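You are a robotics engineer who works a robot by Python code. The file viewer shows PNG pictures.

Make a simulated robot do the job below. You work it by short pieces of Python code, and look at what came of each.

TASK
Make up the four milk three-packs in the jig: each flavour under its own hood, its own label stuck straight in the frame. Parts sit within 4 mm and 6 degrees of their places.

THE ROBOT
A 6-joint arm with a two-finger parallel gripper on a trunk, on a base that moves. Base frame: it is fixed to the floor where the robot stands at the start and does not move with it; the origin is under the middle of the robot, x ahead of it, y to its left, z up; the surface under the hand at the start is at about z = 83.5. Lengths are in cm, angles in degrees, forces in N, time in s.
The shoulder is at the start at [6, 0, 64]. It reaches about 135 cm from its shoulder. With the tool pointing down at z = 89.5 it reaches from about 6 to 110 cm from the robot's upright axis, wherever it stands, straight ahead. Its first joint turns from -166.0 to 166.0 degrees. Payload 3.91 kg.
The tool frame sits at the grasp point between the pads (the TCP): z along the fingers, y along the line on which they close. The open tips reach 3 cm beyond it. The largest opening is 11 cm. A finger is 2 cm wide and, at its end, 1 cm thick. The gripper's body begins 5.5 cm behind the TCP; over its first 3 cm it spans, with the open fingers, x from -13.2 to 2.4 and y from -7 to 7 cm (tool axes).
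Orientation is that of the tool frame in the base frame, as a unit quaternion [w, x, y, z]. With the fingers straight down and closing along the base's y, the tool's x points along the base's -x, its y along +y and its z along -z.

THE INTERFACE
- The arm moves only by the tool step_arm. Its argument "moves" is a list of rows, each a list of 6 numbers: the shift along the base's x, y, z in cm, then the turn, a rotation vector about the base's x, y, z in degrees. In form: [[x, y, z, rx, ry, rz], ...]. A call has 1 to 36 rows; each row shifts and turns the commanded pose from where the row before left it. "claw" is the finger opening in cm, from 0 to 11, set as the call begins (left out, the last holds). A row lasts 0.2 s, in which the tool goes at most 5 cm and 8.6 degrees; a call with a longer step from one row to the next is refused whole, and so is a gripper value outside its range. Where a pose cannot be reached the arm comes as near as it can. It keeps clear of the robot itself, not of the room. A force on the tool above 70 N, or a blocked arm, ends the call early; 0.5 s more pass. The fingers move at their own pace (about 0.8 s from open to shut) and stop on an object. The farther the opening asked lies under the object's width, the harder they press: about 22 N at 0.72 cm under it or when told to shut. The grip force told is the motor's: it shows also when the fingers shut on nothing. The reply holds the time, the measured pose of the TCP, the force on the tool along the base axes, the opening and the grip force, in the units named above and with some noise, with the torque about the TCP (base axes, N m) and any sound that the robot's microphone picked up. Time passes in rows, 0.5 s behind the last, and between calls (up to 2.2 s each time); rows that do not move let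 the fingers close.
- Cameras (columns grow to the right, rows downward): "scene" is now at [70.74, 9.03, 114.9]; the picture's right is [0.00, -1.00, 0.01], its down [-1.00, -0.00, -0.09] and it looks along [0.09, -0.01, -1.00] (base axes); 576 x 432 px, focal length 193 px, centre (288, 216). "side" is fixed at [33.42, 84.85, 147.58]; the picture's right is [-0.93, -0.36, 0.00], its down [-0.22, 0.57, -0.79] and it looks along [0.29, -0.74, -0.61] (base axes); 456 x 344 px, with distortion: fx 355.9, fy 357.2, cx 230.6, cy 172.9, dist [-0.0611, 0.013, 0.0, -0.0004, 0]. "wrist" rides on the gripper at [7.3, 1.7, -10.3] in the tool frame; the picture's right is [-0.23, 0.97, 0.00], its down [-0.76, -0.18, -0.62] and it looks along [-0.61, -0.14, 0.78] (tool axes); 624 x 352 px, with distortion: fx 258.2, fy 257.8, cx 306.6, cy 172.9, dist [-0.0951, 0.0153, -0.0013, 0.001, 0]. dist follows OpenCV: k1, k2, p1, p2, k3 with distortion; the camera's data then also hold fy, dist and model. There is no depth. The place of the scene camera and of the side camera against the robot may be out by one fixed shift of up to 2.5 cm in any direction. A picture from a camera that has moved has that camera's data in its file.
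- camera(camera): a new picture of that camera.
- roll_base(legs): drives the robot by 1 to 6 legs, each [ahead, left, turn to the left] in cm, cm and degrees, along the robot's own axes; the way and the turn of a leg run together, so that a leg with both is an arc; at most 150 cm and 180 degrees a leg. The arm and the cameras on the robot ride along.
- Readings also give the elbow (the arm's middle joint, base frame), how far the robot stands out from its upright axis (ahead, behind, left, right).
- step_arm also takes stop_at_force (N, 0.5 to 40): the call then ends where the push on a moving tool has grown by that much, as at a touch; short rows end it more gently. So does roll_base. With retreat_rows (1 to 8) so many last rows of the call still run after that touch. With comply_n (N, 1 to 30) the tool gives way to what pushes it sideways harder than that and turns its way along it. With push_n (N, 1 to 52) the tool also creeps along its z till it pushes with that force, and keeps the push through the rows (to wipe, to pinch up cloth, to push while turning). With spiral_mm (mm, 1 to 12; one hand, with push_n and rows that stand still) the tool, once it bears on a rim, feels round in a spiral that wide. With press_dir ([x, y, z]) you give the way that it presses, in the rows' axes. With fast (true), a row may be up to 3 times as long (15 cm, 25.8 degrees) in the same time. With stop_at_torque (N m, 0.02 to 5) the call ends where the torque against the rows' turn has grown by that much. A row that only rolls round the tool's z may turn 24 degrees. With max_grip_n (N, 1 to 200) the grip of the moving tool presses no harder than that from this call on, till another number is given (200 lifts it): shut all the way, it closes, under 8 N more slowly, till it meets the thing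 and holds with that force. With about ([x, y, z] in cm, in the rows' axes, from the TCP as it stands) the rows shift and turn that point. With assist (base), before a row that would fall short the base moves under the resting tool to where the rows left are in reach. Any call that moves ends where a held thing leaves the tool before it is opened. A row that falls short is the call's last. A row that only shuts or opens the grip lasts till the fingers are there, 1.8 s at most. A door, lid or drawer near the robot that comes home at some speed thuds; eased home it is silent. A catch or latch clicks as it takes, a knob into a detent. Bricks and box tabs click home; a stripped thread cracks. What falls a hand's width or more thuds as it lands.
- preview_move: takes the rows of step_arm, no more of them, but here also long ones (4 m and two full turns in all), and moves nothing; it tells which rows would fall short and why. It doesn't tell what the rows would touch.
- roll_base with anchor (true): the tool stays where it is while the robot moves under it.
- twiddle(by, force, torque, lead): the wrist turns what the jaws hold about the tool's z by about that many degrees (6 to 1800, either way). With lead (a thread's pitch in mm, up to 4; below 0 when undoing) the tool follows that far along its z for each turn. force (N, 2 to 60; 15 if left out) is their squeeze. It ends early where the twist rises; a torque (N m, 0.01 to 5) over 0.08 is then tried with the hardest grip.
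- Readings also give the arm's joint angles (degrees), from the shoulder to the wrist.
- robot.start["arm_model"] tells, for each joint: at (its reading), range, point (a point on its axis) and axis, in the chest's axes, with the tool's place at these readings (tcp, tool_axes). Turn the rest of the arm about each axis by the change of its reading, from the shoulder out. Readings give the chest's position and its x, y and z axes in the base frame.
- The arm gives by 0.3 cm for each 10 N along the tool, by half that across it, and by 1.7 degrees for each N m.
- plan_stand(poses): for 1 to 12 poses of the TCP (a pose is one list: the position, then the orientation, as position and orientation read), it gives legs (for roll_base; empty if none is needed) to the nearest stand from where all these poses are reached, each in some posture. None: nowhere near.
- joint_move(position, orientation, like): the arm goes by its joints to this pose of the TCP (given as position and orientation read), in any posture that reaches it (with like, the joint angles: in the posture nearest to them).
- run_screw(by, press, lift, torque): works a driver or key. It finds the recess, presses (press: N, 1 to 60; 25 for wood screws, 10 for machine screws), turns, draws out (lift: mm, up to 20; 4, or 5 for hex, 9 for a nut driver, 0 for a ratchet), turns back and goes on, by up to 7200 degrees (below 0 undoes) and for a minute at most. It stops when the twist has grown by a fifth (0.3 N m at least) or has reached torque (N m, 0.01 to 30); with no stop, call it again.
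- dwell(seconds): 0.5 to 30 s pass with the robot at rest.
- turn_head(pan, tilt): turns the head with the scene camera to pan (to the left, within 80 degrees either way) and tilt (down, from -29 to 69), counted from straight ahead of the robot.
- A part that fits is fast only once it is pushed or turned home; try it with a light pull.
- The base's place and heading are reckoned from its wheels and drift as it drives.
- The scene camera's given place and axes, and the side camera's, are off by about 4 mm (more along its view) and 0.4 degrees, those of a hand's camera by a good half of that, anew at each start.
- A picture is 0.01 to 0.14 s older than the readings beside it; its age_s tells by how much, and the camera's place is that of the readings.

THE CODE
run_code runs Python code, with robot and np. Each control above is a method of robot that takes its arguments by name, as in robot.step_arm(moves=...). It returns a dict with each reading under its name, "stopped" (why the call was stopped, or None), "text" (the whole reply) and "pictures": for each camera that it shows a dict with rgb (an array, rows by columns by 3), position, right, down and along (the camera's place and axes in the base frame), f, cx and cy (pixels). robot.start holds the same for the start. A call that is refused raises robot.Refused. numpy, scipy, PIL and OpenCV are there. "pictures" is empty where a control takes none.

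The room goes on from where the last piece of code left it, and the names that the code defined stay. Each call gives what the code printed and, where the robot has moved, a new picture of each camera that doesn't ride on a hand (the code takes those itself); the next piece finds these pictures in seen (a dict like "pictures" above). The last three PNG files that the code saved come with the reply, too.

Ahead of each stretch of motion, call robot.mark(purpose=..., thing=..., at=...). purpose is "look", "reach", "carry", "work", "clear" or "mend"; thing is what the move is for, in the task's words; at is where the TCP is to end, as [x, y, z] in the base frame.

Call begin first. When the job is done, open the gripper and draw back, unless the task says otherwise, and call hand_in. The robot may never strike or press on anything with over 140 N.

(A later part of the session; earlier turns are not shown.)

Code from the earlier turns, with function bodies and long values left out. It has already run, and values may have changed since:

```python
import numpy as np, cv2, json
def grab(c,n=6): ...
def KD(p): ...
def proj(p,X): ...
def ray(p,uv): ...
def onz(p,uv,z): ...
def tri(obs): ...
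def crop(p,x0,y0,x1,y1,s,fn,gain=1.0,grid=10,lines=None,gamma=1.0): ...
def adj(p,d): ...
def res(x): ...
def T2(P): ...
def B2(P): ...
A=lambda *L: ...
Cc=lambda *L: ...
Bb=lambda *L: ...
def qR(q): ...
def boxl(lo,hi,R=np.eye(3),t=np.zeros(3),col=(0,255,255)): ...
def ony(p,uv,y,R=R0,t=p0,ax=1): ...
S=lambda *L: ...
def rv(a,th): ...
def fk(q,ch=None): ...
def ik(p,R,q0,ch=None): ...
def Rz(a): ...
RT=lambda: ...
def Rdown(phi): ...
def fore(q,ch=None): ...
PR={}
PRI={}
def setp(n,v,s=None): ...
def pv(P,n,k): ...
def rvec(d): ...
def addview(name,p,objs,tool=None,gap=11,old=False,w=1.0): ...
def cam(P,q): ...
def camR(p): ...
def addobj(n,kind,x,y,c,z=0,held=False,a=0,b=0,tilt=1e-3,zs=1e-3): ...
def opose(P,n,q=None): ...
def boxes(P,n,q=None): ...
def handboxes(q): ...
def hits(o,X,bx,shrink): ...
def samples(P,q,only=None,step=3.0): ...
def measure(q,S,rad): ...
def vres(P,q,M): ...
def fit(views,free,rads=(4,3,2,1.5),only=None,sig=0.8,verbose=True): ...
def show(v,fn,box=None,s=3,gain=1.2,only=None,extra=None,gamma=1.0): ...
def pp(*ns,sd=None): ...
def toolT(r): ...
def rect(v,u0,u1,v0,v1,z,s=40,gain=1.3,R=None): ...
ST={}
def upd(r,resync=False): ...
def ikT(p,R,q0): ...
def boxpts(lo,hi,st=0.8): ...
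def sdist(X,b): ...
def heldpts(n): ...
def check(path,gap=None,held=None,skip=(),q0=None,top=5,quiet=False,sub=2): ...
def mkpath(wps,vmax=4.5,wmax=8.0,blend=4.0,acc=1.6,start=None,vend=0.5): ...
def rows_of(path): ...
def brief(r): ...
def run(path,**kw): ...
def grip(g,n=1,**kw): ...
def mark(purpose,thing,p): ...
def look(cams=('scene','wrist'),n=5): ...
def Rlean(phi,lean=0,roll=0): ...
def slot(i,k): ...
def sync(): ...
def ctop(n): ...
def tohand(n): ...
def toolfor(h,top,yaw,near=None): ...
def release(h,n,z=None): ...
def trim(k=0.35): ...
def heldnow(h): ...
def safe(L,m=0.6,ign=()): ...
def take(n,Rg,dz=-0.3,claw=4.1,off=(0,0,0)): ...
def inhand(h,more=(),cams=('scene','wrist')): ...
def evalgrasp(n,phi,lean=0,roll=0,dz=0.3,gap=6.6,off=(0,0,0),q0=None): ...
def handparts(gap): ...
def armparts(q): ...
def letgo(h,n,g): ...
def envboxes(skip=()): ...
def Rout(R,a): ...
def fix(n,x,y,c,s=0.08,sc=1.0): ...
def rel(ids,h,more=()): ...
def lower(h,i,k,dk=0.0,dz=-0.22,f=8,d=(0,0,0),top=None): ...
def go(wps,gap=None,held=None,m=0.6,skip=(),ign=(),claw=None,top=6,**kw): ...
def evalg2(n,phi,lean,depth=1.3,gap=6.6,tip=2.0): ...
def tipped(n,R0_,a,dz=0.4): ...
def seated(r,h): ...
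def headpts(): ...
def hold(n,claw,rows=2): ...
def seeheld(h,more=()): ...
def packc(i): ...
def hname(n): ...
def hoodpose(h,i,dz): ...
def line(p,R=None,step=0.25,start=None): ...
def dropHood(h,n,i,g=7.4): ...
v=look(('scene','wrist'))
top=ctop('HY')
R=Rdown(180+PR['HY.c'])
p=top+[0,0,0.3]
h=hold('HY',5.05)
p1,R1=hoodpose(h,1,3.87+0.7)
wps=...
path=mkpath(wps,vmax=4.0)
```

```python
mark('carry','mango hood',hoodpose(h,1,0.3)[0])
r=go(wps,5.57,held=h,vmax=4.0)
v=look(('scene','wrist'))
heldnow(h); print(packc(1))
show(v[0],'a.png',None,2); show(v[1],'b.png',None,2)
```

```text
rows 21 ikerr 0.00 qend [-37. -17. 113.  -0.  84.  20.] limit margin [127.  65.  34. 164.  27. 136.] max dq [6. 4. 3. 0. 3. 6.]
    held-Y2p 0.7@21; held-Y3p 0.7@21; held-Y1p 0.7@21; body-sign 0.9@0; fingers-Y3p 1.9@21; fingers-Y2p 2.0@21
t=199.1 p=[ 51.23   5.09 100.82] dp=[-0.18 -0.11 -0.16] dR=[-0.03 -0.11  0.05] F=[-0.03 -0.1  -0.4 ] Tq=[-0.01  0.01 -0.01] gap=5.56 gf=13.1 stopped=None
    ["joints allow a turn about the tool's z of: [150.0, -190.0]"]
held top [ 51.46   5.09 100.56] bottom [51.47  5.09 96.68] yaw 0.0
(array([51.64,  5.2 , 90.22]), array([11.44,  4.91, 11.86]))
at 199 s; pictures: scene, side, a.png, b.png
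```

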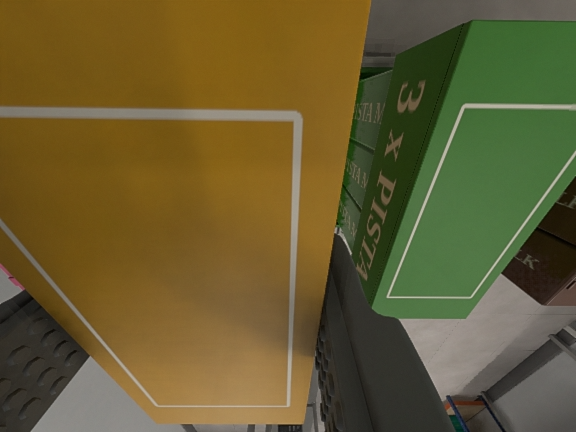

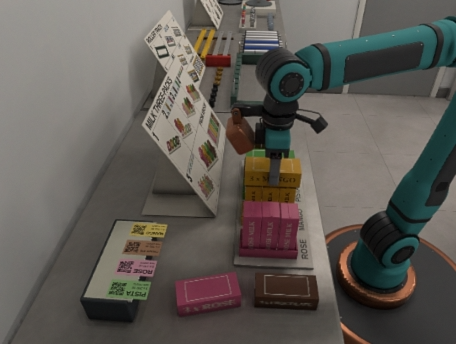

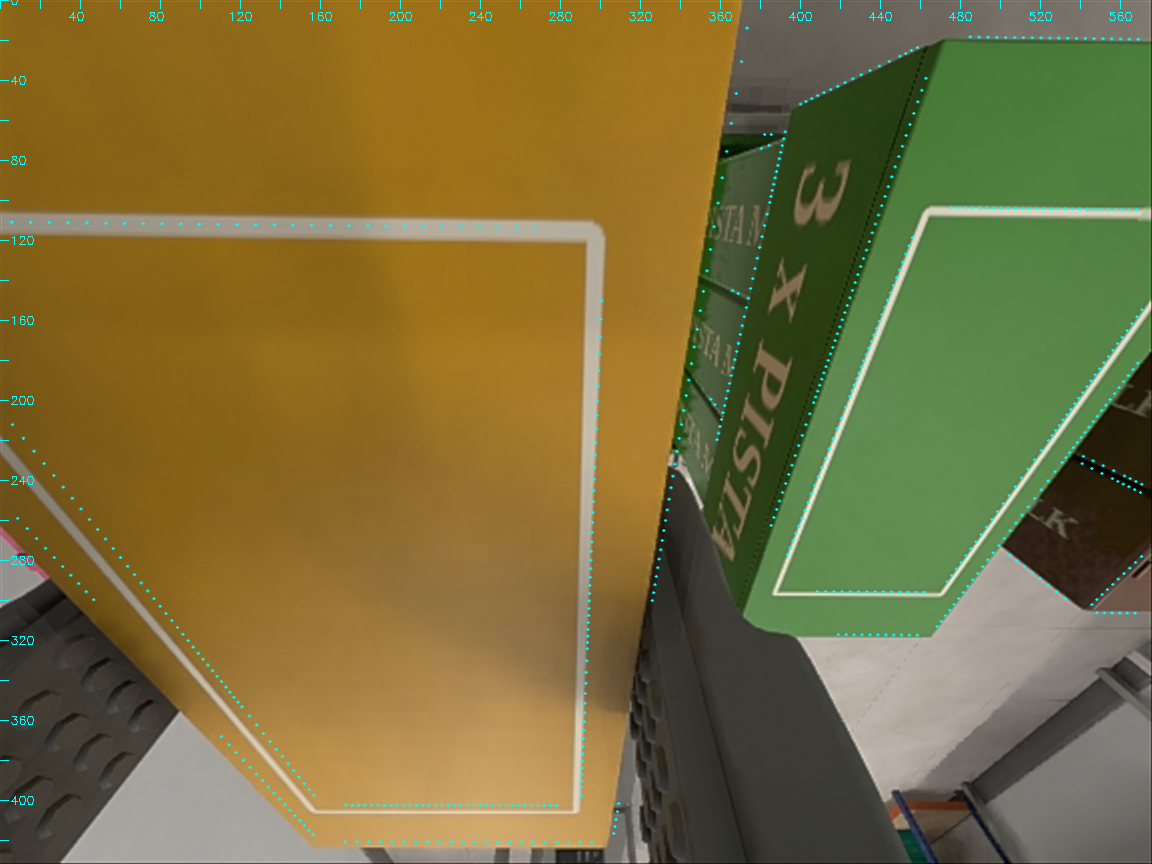

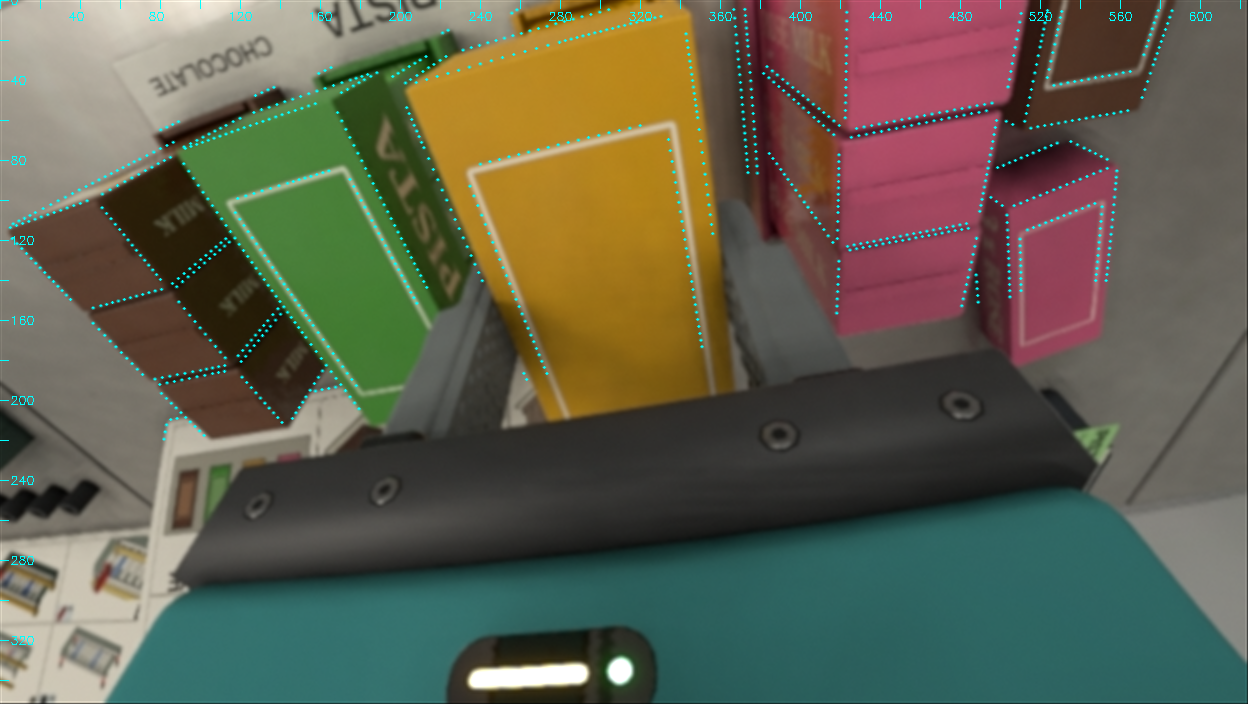

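```python
PRI[h+'.y']=(0,0.2)
fit(v,[h],only=[h],rads=(8,6,4,3)); pp(h)
print({k:round(PR[k],2) for k in PR if k.startswith(h)})
heldnow(h)
show(v[0],'a.png',None,2,only=[h]); show(v[1],'b.png',None,2,only=[h])
```

```text
fit {'sc41': (250, 0.38), 'wr41': (165, 0.34)}
HYh x=-0.27 y=-0.10 c=-180.28 z=-0.18 a=0.42 b=-0.09
{'HYh.x': np.float64(-0.27), 'HYh.y': np.float64(-0.1), 'HYh.c': np.float64(-180.28), 'HYh.z': np.float64(-0.18), 'HYh.a': np.float64(0.42), 'HYh.b': np.float64(-0.09)}
held top [ 51.5    5.19 100.64] bottom [51.51  5.16 96.77] yaw -0.2
at 199 s; pictures: a.png, b.png
```

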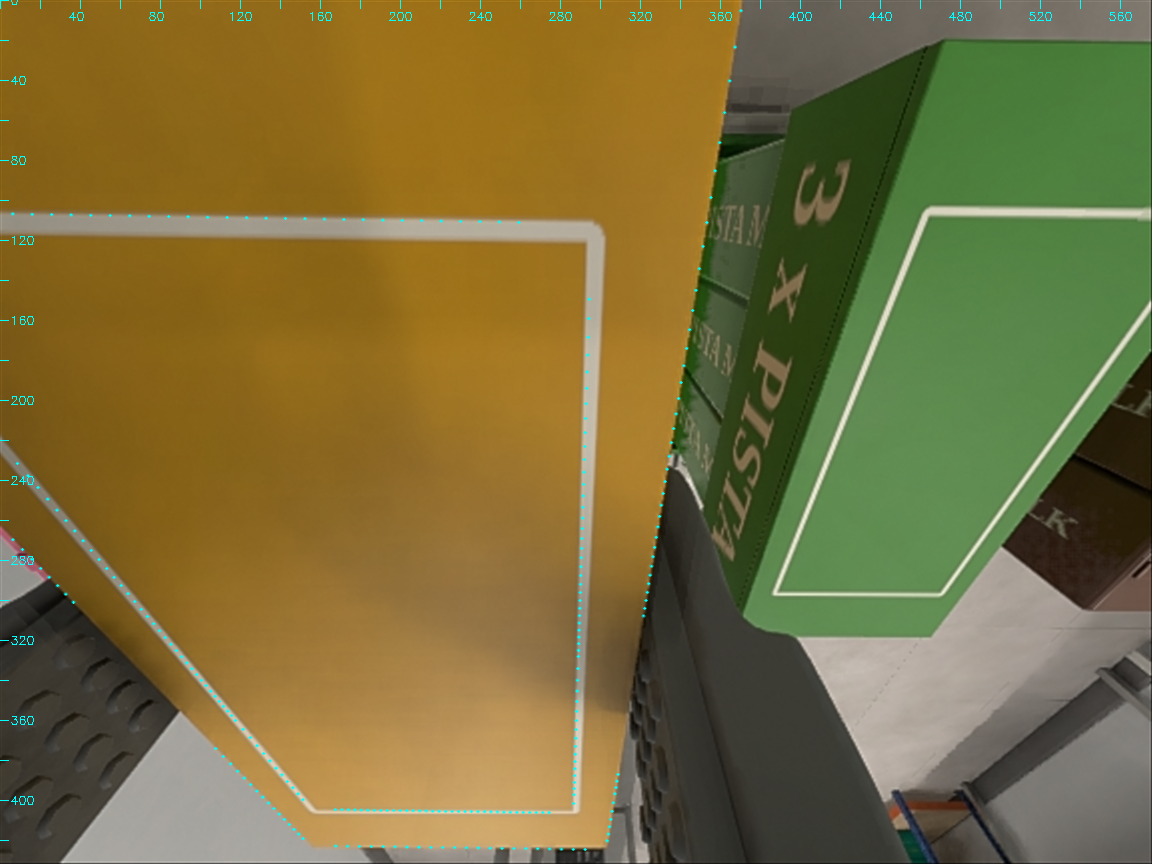

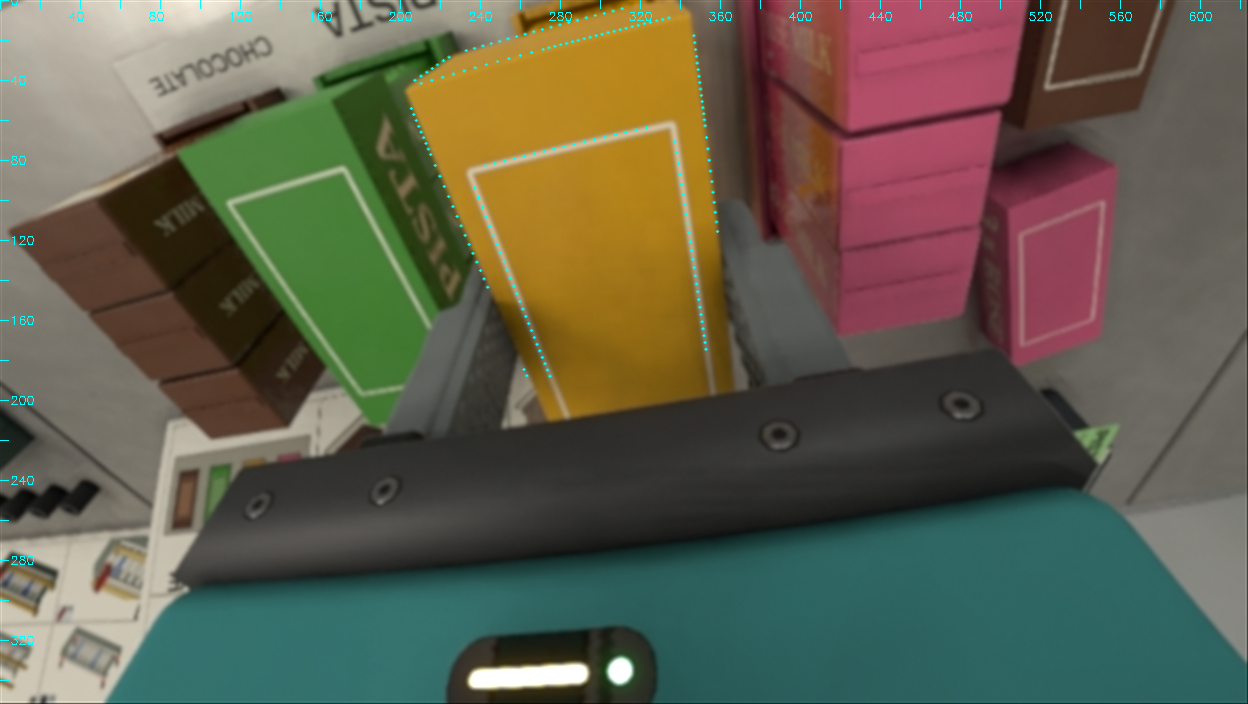

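```python
for k,val in dict(x=-0.27,y=-0.07,z=-0.23,a=0,b=0,c=-180).items(): PR[h+'.'+k]=val
def seat(h,i):
    p1,R1=hoodpose(h,i,3.87+0.25); p3,_=hoodpose(h,i,-0.15)
    off=0.5*(ST['cp']-ST['p']); off[2]=0
    p1=p1+off; p3=p3+off
    path=line(p1,R1,step=0.25); path+=line(p1-[0,0,0.9],R1,0.3,start=path[-1])[1:]; path+=line(p3+[0,0,0.9],R1,0.5,start=path[-1])[1:]; path+=line(p3,R1,0.2,start=path[-1])[1:]
    r=run(path,stop_at_force=5); heldnow(h); return r
r=seat(h,1)
```

```text
t=202.6 p=[51.58  5.12 96.85] dp=[ 0.14 -0.05  0.63] dR=[-0.02 -0.11  0.05] F=[0.03 0.1  0.4 ] Tq=[-0.01  0.    0.01] gap=5.56 gf=13.5 stopped=stopped in row 15: the force on the tool changed by as much as was asked; the commanded pose now lies on the row's line, as far along as the tool got
    ["joints allow a turn about the tool's z of: [150.0, -190.0]", "stopped in row 15: the force on the tool changed by as much as was asked; the commanded pose now lies on the row's line, as far along as the tool got"]
held top [51.85  5.19 96.62] bottom [51.85  5.19 92.75] yaw 0.0
at 203 s; pictures: scene, side
```

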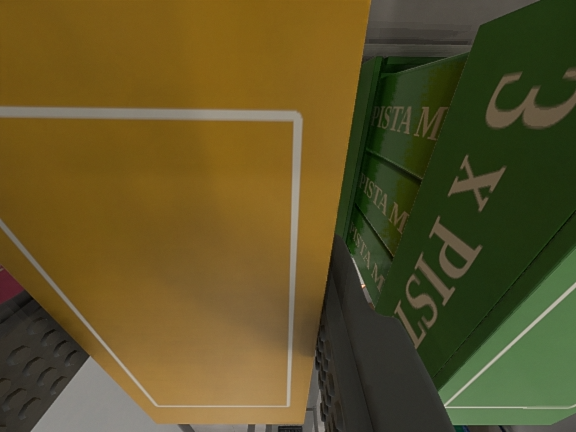

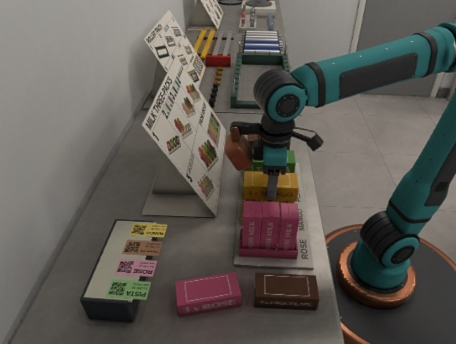

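```python
top=ctop('HB'); R=Rdown(180+PR['HB.c']); hov=top+[-1.0,0,7]
print(top,PR['HB.c'])
wps=[(np.r_[ST['cp'][:2],103],ST['cR'],2.5),(np.r_[hov[:2],103],R,3.5),(hov,R,0)]
dropHood(h,'HYp',1)
setp('HYp.z',96.47-PR['tab.z']-PR['hood.h'],0.15)
mark('reach','chocolate hood',top+[0,0,0.3])
go(wps,7.4,ign=('fingers-HYp',))
v=look(('scene','wrist'))
fit(v,['HB'],only=['HB']); pp('HB')
show(v[0],'a.png',None,2); show(v[1],'b.png',None,2)
```

```text
[48.44 26.93 87.33] 0.15565876149652472
held top [51.85  5.19 96.62] bottom [51.85  5.19 92.75] yaw 0.0
set at [51.85  5.19 96.62] 0.0
t=203.2 p=[51.58  5.12 96.84] dp=[ 0.    0.   -0.01] dR=[0. 0. 0.] F=[ 0.15  0.16 -0.1 ] Tq=[ 0.   -0.02  0.  ] gap=7.46 gf=0.0 stopped=None
    ['mean force: [-0.04, 0.13, 0.06]', "joints allow a turn about the tool's z of: [150.0, -190.0]"]
rows 11 ikerr 0.00 qend [-62.  -8. 112.  -0.  76.  45.] limit margin [102.  67.  30. 164.  29. 127.] max dq [5. 2. 3. 0. 3. 5.]
    fingers-HYp 0.8@0; fingers-Y3p 1.2@0; fingers-HGp 1.4@0; fingers-Y2p 1.5@0; fingers-Y1p 1.6@0; fingers-G3p 1.9@0
t=206.4 p=[47.37 27.09 94.33] dp=[-0.07  0.16  0.  ] dR=[-0.02 -0.11 -0.12] F=[-0.68 -0.52  0.6 ] Tq=[0.03 0.06 0.03] gap=7.46 gf=0.0 stopped=None
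    ["joints allow a turn about the tool's z of: [120.0, -210.0]"]
fit {'sc42': (301, 0.3), 'wr42': (221, 0.64)}
HB x=48.43 y=26.90 c=0.28
at 206 s; pictures: scene, side, a.png, b.png
```

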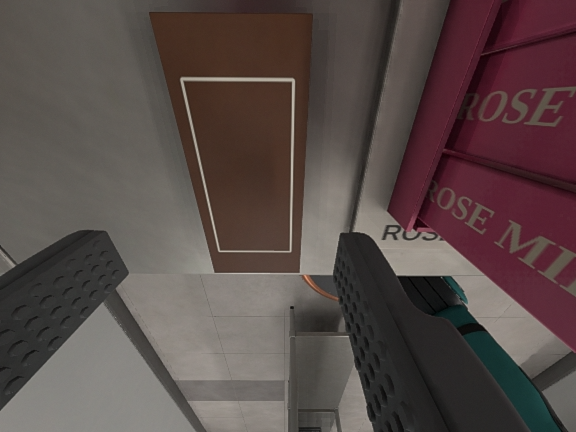

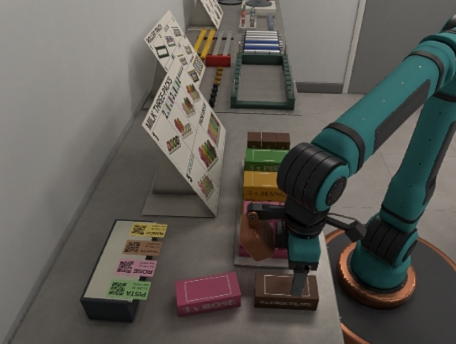

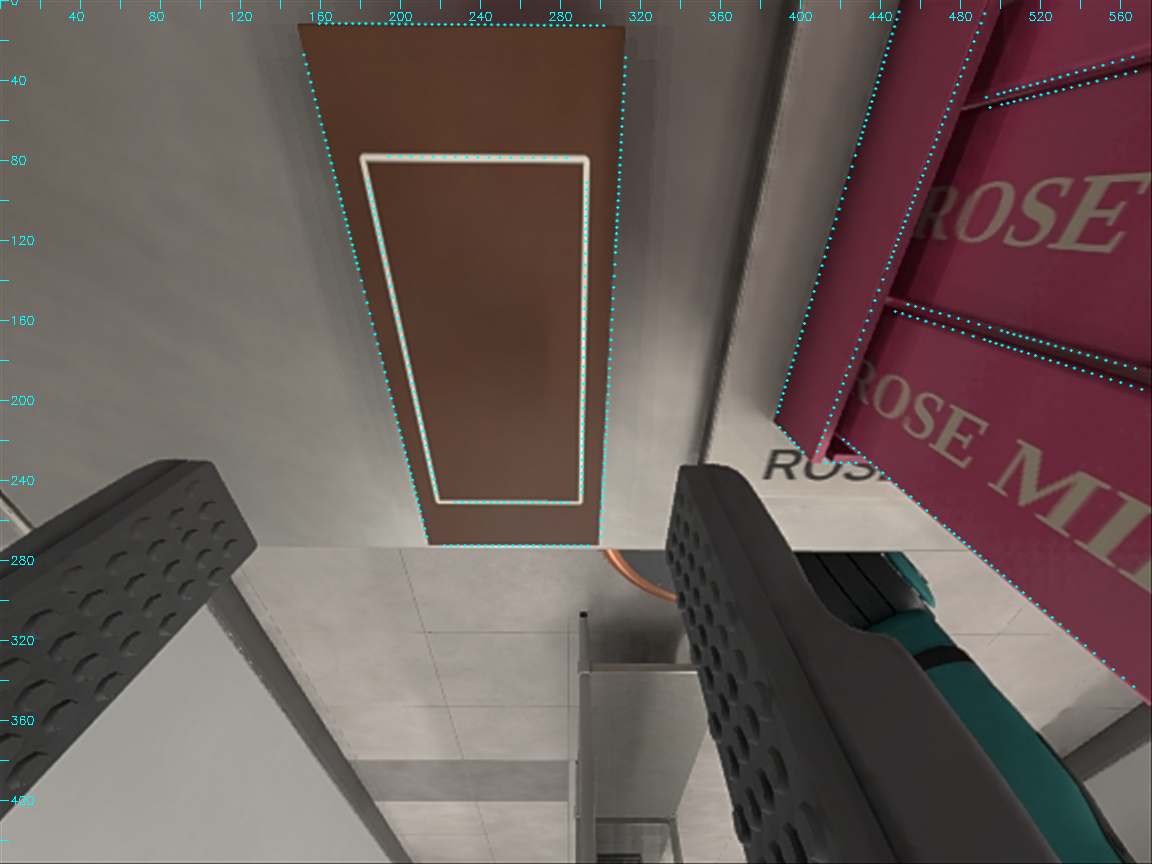

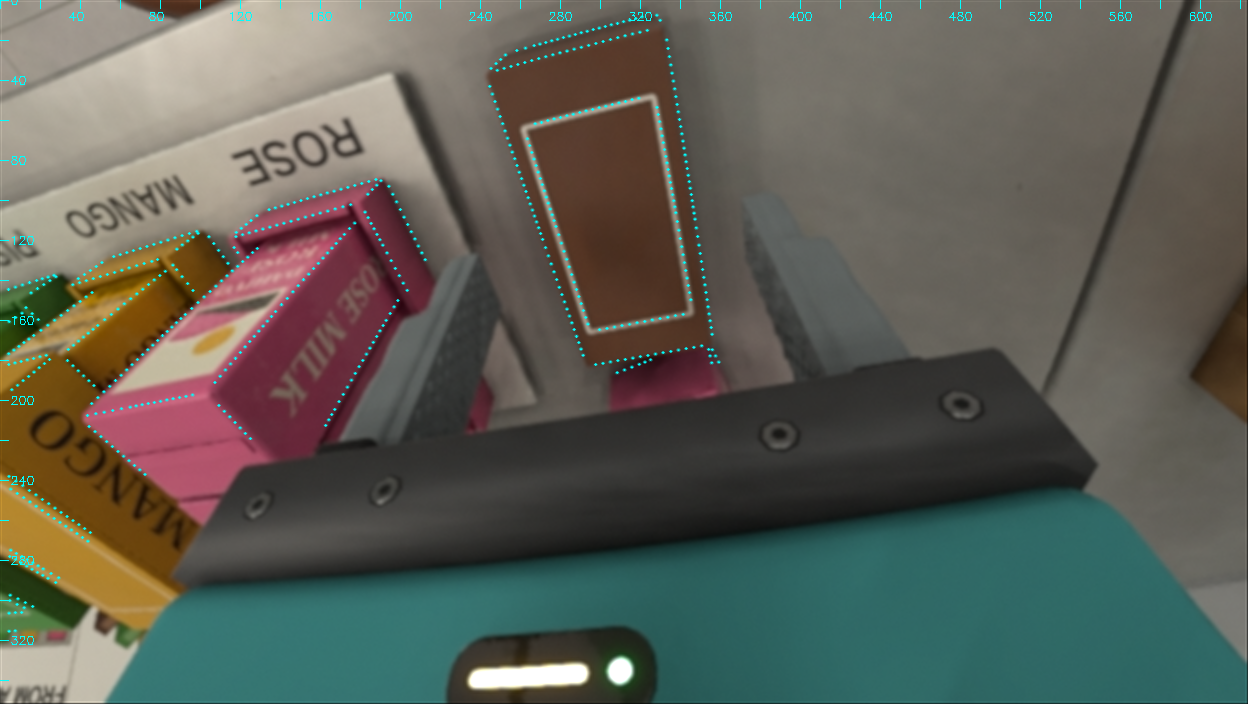

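```python
top=ctop('HB'); R=Rdown(180+PR['HB.c']); p=top+[0,0,0.3]
mark('reach','chocolate hood',p)
r=go([(top+[0,0,4.5],R,2.0),(p,R,0)],7.4,vmax=2.5)
h=hold('HB',5.05)
assert 5.3<ST['gap']<5.8
PR[h+'.y']=-0.07
heldnow(h)
p1,R1=hoodpose(h,3,3.87+0.7); print(p1)
wps=[(np.r_[ST['cp'][:2],104.],ST['cR'],3.0),(np.r_[p1[:2],104],R1,2.5),(p1,R1,0)]
mark('carry','chocolate hood',hoodpose(h,3,0.3)[0])
r=go(wps,5.57,held=h,vmax=4.0)
v=look(('scene','wrist'))
PRI[h+'.y']=(-0.07,0.1)
fit(v,[h],only=[h],rads=(8,6,4,3)); pp(h)
heldnow(h); print(packc(3))
show(v[0],'a.png',None,2); show(v[1],'b.png',None,2)
```

```text
rows 5 ikerr 0.00 qend [-62.  -6. 117.  -0.  69.  44.] limit margin [102.  76.  30. 164.  39. 127.] max dq [0. 1. 2. 0. 2. 0.]
    fingers-HB 0.9@3; fingers-table 1.2@5; fingers-jig4 2.3@5; head-HB 3.2@5; fingers-jig02 3.9@5; head-HP 4.1@5
t=208.0 p=[48.5  26.95 87.43] dp=[ 0.06  0.05 -0.2 ] dR=[-0.02 -0.11 -0.25] F=[-0.59 -0.55  0.4 ] Tq=[-0.03 -0.03 -0.01] gap=7.46 gf=0.0 stopped=None
    ["joints allow a turn about the tool's z of: [120.0, -210.0]"]
t=209.0 p=[48.51 26.97 87.4 ] dp=[ 0.06  0.05 -0.16] dR=[-0.11  0.06 -0.16] F=[1.1  0.18 0.2 ] Tq=[ 0.   -0.05  0.04] gap=5.54 gf=13.8 stopped=None
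    ['mean force: [-0.01, 0.28, 0.16]', "joints allow a turn about the tool's z of: [120.0, -210.0]"]
in hand [ 0.08  0.06 -0.07] -179.8 [-0.11  0.02  0.  ]
held top [48.43 27.04 87.33] bottom [48.43 27.03 83.45] yaw 0.0
[ 51.87 -13.87 100.79]
rows 18 ikerr 0.00 qend [-10. -19. 114.  -0.  85.  -7.] limit margin [102.  64.  30. 164.  27. 128.] max dq [5. 2. 4. 0. 4. 5.]
    held-B2p 0.7@18; held-B3p 0.7@18; held-B1p 0.7@18; fingers-B3p 1.7@18; fingers-B2p 1.9@18; fingers-B1p 2.0@18
t=213.6 p=[ 51.91 -14.05 100.91] dp=[ 0.05 -0.17  0.12] dR=[ 0.03  0.21 -0.06] F=[ 0.46  0.49 -0.6 ] Tq=[0.   0.01 0.03] gap=5.54 gf=12.9 stopped=None
    ["joints allow a turn about the tool's z of: [180.0, -160.0]"]
fit {'sc43': (138, 0.47), 'wr43': (170, 0.91)}
HBh x=0.09 y=-0.03 c=-179.72 z=-0.14 a=-1.81 b=-0.14
held top [ 51.82 -14.02 100.77] bottom [ 51.8  -13.89  96.91] yaw 0.2
(array([ 51.79, -13.8 ,  90.22]), array([11.53,  4.81, 11.86]))
at 214 s; pictures: scene, side, a.png, b.png
```

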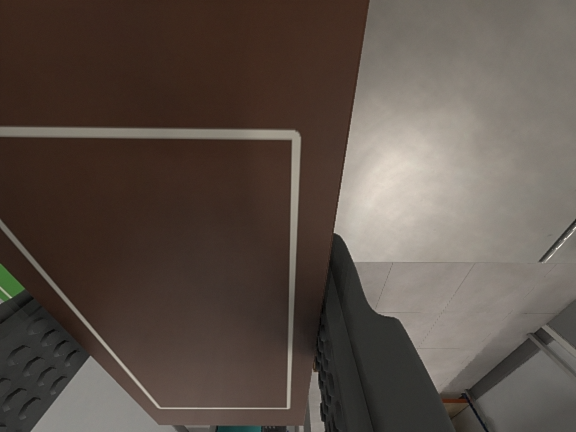

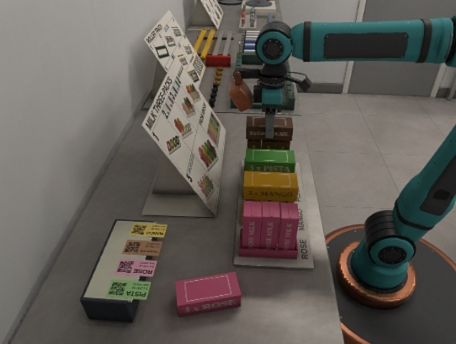

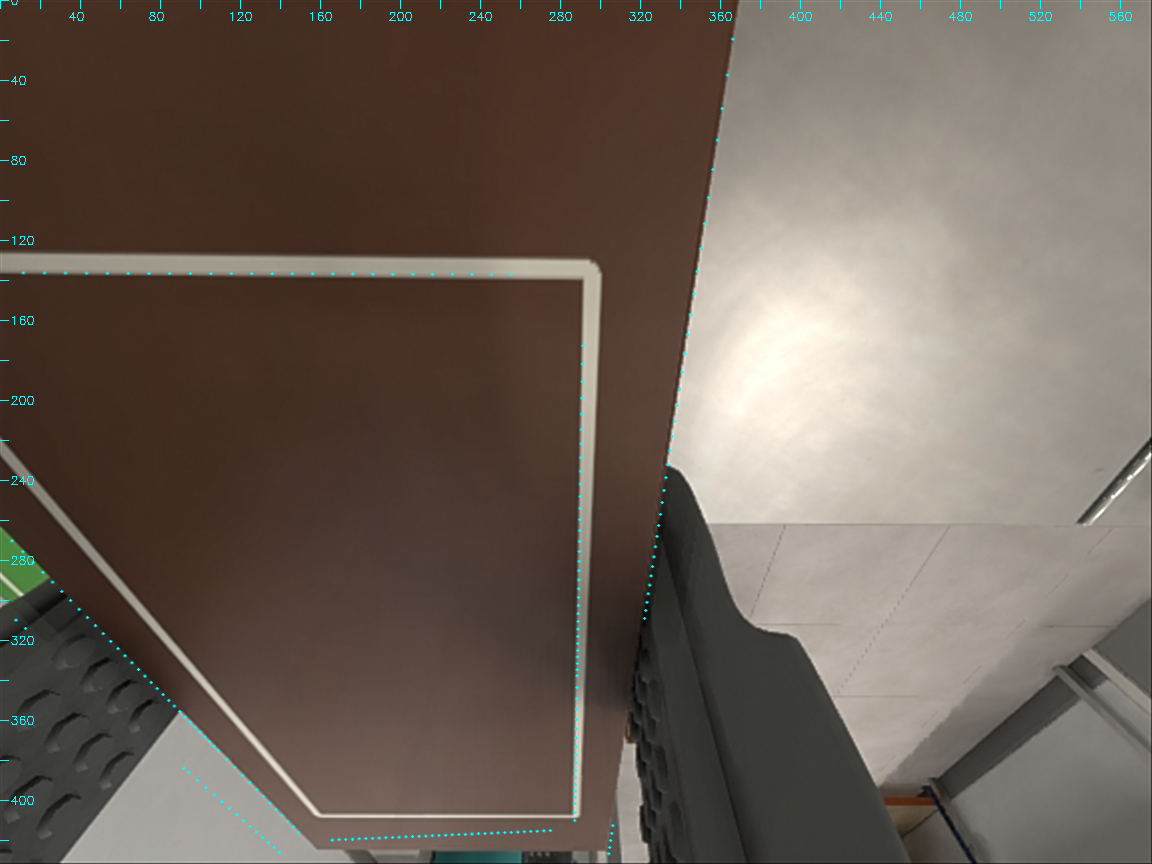

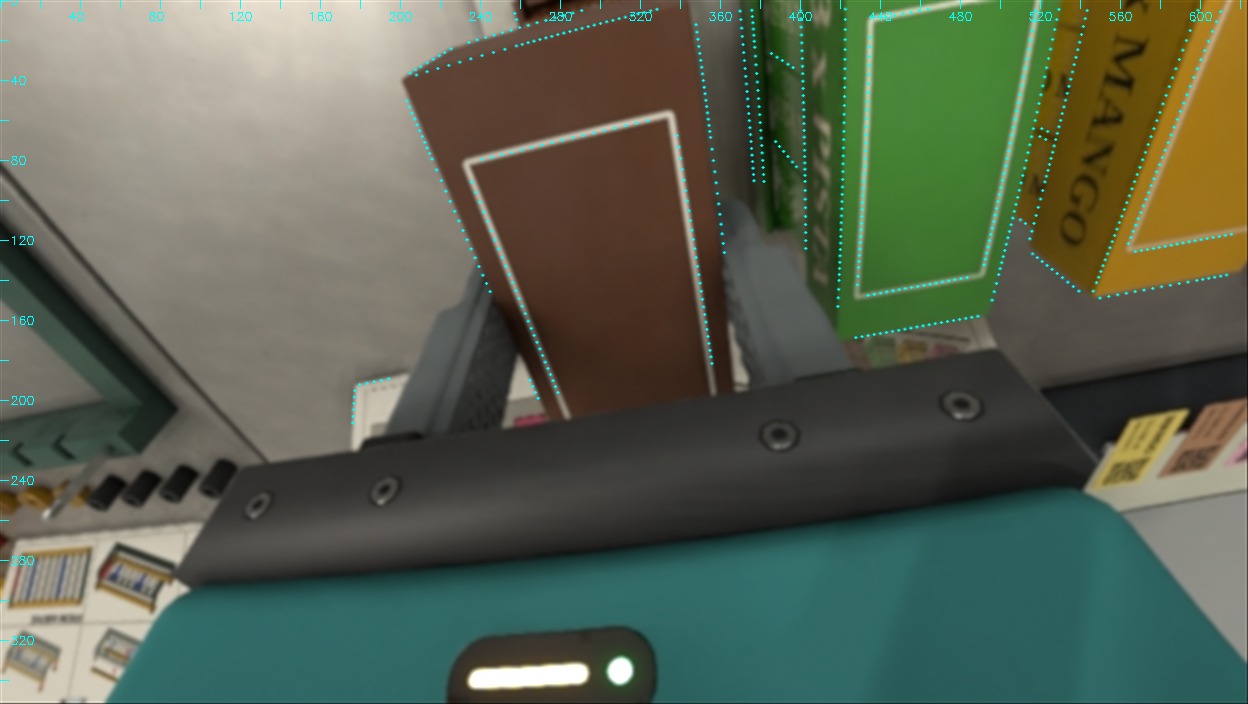

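```python
for k,val in dict(x=0.06,y=-0.07,z=-0.12,a=0,b=0,c=-180).items(): PR[h+'.'+k]=val
heldnow(h)
r=seat(h,3)
```

```text
held top [ 51.85 -13.98 100.79] bottom [ 51.84 -13.97  96.92] yaw -0.1
t=216.9 p=[ 51.7  -13.78  96.81] dp=[-0.13  0.03  0.7 ] dR=[0.02 0.11 0.05] F=[-0.06 -0.19  0.9 ] Tq=[ 0.01 -0.07  0.03] gap=5.54 gf=12.9 stopped=stopped in row 14: the force on the tool changed by as much as was asked; the commanded pose now lies on the row's line, as far along as the tool got
    ["joints allow a turn about the tool's z of: [180.0, -160.0]", "stopped in row 14: the force on the tool changed by as much as was asked; the commanded pose now lies on the row's line, as far along as the tool got"]
held top [ 51.64 -13.71  96.69] bottom [ 51.64 -13.71  92.82] yaw 0.0
at 217 s; pictures: scene, side
```

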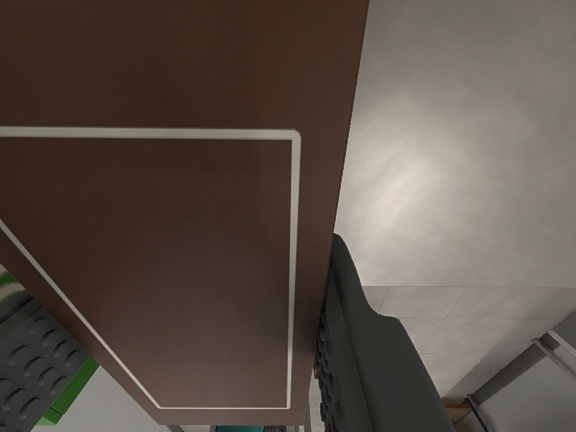

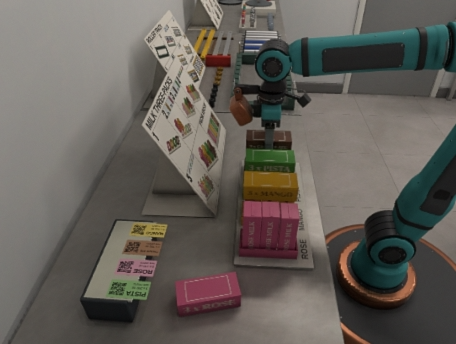

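```python
top=ctop('HP'); print(top,PR['HP.c'])
for lean in (0,-10):
    R=Rlean(180+PR['HP.c'],lean); p=top+[0,0,0.3]
    check(line(p,R,step=2,start=(p+[-1,0,8],R)),7.4,skip=('HP',h),top=5)
hp=handparts(7.4)['head'][0]; hp=np.array(hp)
for x0 in np.arange(-10.5,-2,1): 
    s=hp[(hp[:,0]>=x0)&(hp[:,0]<x0+1)]
    if len(s): print(x0, s[:,2].max().round(1), s[:,2].min().round(1), np.abs(s[:,1]).max())
```

```text
[63.86 28.49 87.33] 14.788295478005159
rows 5 ikerr 0.00 qend [-53.   6. 104.  -0.  70.  21.] limit margin [111.  88.  43. 164.  37. 150.] max dq [0. 1. 1. 0. 2. 0.]
    fingers-table 1.2@5; head-LP 2.6@5; head-LG 3.2@5; head-LB 4.0@5; head-block 4.9@5
rows 5 ikerr 0.00 qend [-54.   3. 108.  -4.  60.  24.] limit margin [109.  85.  39. 160.  47. 148.] max dq [0. 1. 1. 0. 2. 0.]
    fingers-table 1.0@5; head-LP 3.9@5; head-LG 4.6@5; head-LB 4.7@5; head-block 6.4@5
-10.5 -7.7 -13.2 3.6
-9.5 -6.2 -13.8 3.6
-8.5 -4.7 -14.4 3.6
-7.5 -3.3 -12.9 3.6
-6.5 -3.8 -11.5 3.6
-5.5 -2.9 -9.9 3.6
-4.5 -3.8 -8.5 3.6
-3.5 -4.2 -7.0 3.6
-2.5 -6.3 -6.3 3.6
at 217 s; pictures: none, as the robot has not moved
```

```python
top=ctop('HP'); R=Rdown(180+PR['HP.c']); hov=top+[-0.5,0,7]
wps=[(np.r_[ST['cp'][:2],103],ST['cR'],2.5),(np.array([54,16,103.]),Rdown(188),6),(np.r_[hov[:2],100],R,3.0),(hov,R,0)]
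path=mkpath(wps); check(path,7.4,skip=(h,),top=6)
dropHood(h,'HBp',3)
setp('HBp.z',96.5-PR['tab.z']-PR['hood.h'],0.15)
mark('reach','rose hood',top+[0,0,0.3])
go(wps,7.4,ign=('fingers-HBp',))
v=look(('scene','wrist'))
fit(v,['HP'],only=['HP']); pp('HP')
show(v[0],'a.png',None,2); show(v[1],'b.png',None,2)
```

```text
rows 16 ikerr 0.00 qend [-53.   4.  99.  -0.  77.  21.] limit margin [111.  65.  29. 164.  28. 150.] max dq [6. 4. 3. 0. 3. 5.]
    fingers-B3p 1.3@0; fingers-HGp 1.5@0; fingers-B1p 1.6@0; fingers-B2p 1.7@0; fingers-G3p 1.9@0; fingers-G1p 2.1@0
held top [ 51.64 -13.71  96.69] bottom [ 51.64 -13.71  92.82] yaw 0.0
set at [ 51.64 -13.71  96.69] 0.0
t=217.5 p=[ 51.69 -13.81  96.81] dp=[-0.01 -0.03  0.  ] dR=[0. 0. 0.] F=[0.98 0.12 0.1 ] Tq=[-0.01  0.    0.  ] gap=7.43 gf=0.0 stopped=None
    ['mean force: [-0.12, 0.11, 0.36]', "joints allow a turn about the tool's z of: [180.0, -160.0]"]
rows 16 ikerr 0.00 qend [-53.   4.  99.  -0.  77.  21.] limit margin [111.  65.  29. 164.  28. 150.] max dq [6. 4. 3. 0. 3. 5.]
    fingers-HBp 0.8@0; fingers-B3p 1.3@0; fingers-HGp 1.5@0; fingers-B1p 1.6@0; fingers-B2p 1.7@0; fingers-G3p 1.9@0
t=221.7 p=[63.54 28.63 94.27] dp=[ 0.18  0.14 -0.06] dR=[0.   0.23 0.05] F=[-0.12 -0.07  0.  ] Tq=[-0.03 -0.    0.02] gap=7.43 gf=0.1 stopped=None
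    ["joints allow a turn about the tool's z of: [150.0, -190.0]"]
fit {'sc44': (297, 0.23), 'wr44': (211, 0.15)}
HP x=63.87 y=28.49 c=14.68
at 222 s; pictures: scene, side, a.png, b.png
```

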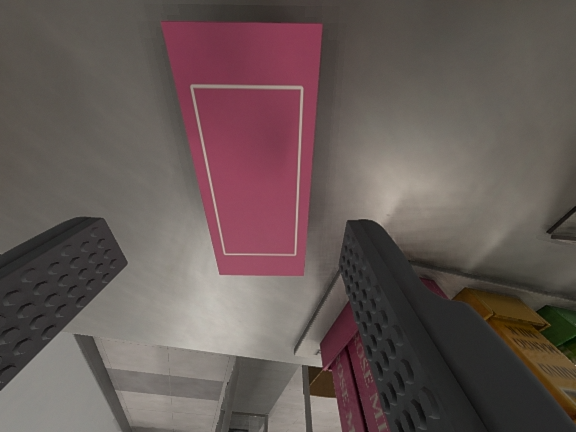

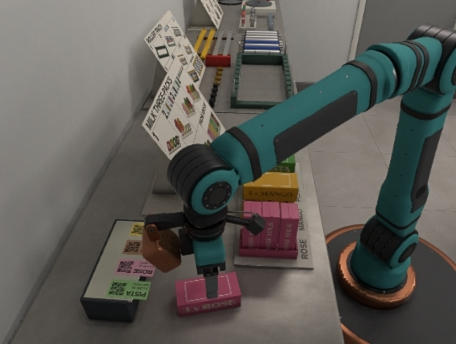

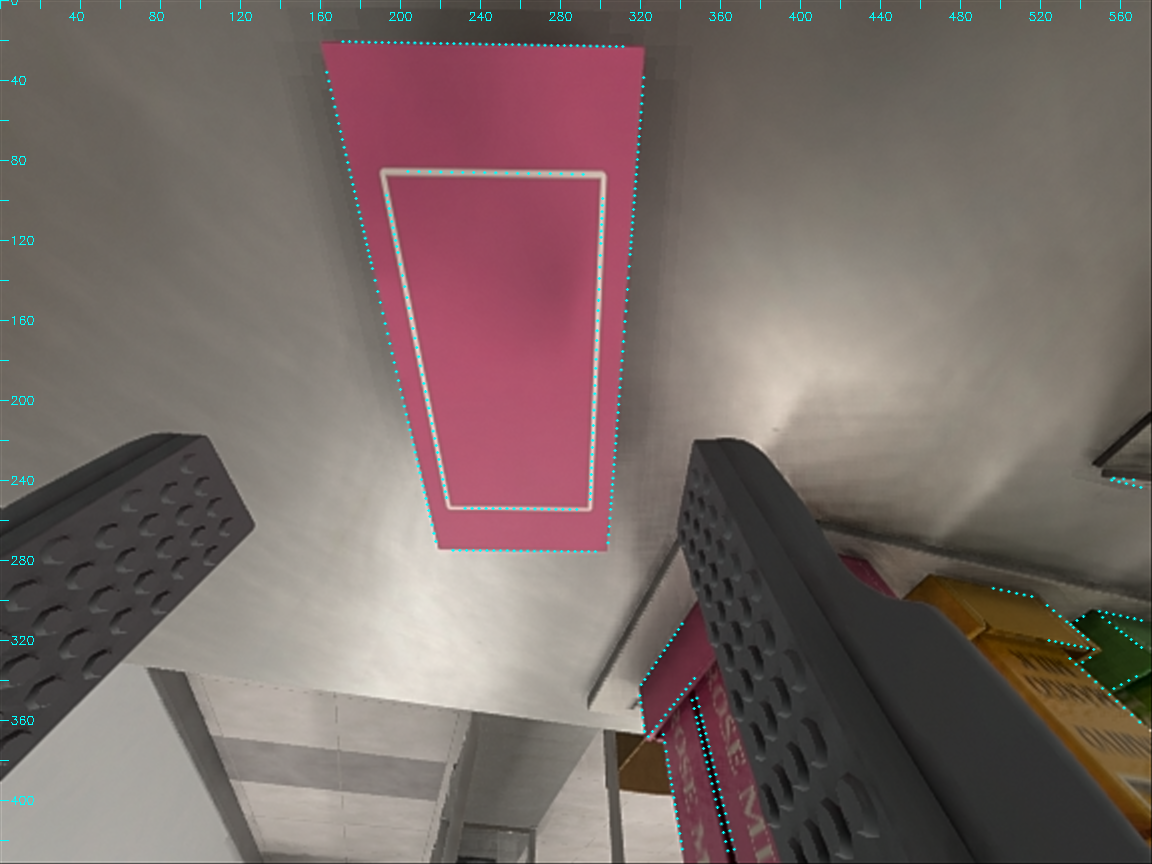

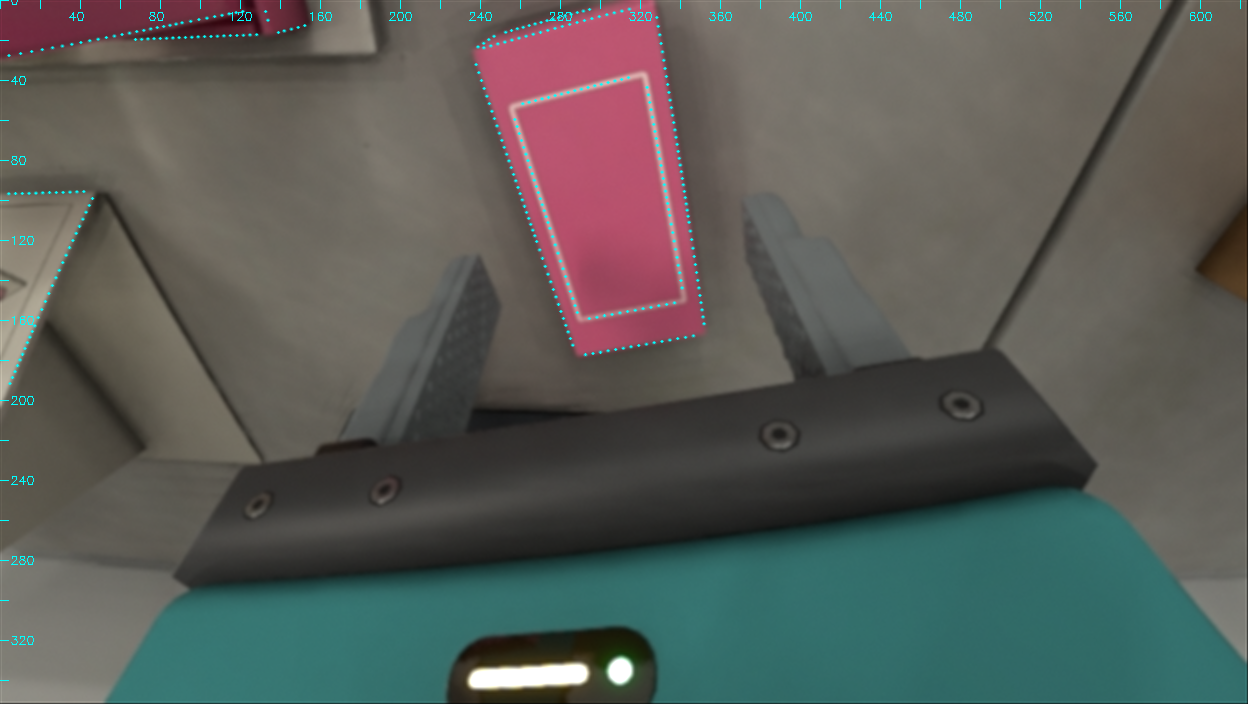

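```python
top=ctop('HP'); R=Rdown(180+PR['HP.c']); p=top+[0,0,0.3]
mark('reach','rose hood',p)
r=go([(top+[0,0,4.5],R,2.0),(p,R,0)],7.4,vmax=2.5)
h=hold('HP',5.05)
assert 5.3<ST['gap']<5.8
PR[h+'.y']=-0.07
heldnow(h)
p1,R1=hoodpose(h,0,3.87+0.7); print(p1)
wps=[(ST['cp']+[-1,0,8],ST['cR'],3.0),(np.array([60.5,25.5,103.]),Rdown(187),3.0),(np.r_[p1[:2],103.3],R1,2.0),(p1,R1,0)]
mark('carry','rose hood',hoodpose(h,0,0.3)[0])
r=go(wps,5.57,held=h,vmax=4.0)
v=look(('scene','wrist'))
heldnow(h); print(packc(0))
show(v[0],'a.png',None,2); show(v[1],'b.png',None,2)
```

```text
rows 5 ikerr 0.00 qend [-53.   6. 104.  -0.  70.  21.] limit margin [111.  89.  43. 164.  38. 151.] max dq [0. 0. 1. 0. 2. 0.]
    fingers-HP 0.9@2.5; fingers-table 1.2@5; head-LP 2.6@5; head-LG 3.2@5; head-HP 3.2@5; head-LB 3.9@5
t=223.2 p=[64.07 28.33 87.52] dp=[ 0.2  -0.16 -0.11] dR=[0.   0.23 0.15] F=[-0.08  0.76  0.5 ] Tq=[ 0.01 -0.02 -0.02] gap=7.43 gf=0.1 stopped=None
    ["joints allow a turn about the tool's z of: [150.0, -190.0]"]
t=224.3 p=[64.09 28.29 87.51] dp=[ 0.15 -0.14 -0.08] dR=[ 0.11 -0.08  0.07] F=[ 0.61 -0.4  -0.5 ] Tq=[0.   0.01 0.01] gap=5.53 gf=13.4 stopped=None
    ['mean force: [0.09, 0.13, 0.13]', "joints allow a turn about the tool's z of: [150.0, -190.0]"]
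in hand [ 0.16 -0.25 -0.18] 179.9 [ 0.11 -0.03  0.  ]
held top [63.92 28.32 87.33] bottom [63.92 28.33 83.45] yaw 14.8
[ 51.96  14.61 100.9 ]
rows 11 ikerr 0.00 qend [-48. -13. 109.  -0.  84.  30.] limit margin [111.  71.  38. 164.  29. 142.] max dq [1. 3. 3. 0. 4. 3.]
    held-P2p 0.7@11; held-P3p 0.7@11; held-P1p 0.7@11; fingers-P3p 1.8@11; fingers-P2p 2.0@11; fingers-P1p 2.1@11
t=227.0 p=[ 52.    14.55 100.83] dp=[ 0.03 -0.06 -0.07] dR=[-0.    0.03  0.17] F=[-0.22 -0.04 -0.7 ] Tq=[-0.01  0.   -0.01] gap=5.53 gf=13.4 stopped=None
    ["joints allow a turn about the tool's z of: [140.0, -200.0]"]
held top [ 51.84  14.62 100.65] bottom [51.83 14.62 96.77] yaw 0.1
(array([51.8 , 14.68, 90.22]), array([11.47,  4.91, 11.86]))
at 227 s; pictures: scene, side, a.png, b.png
```

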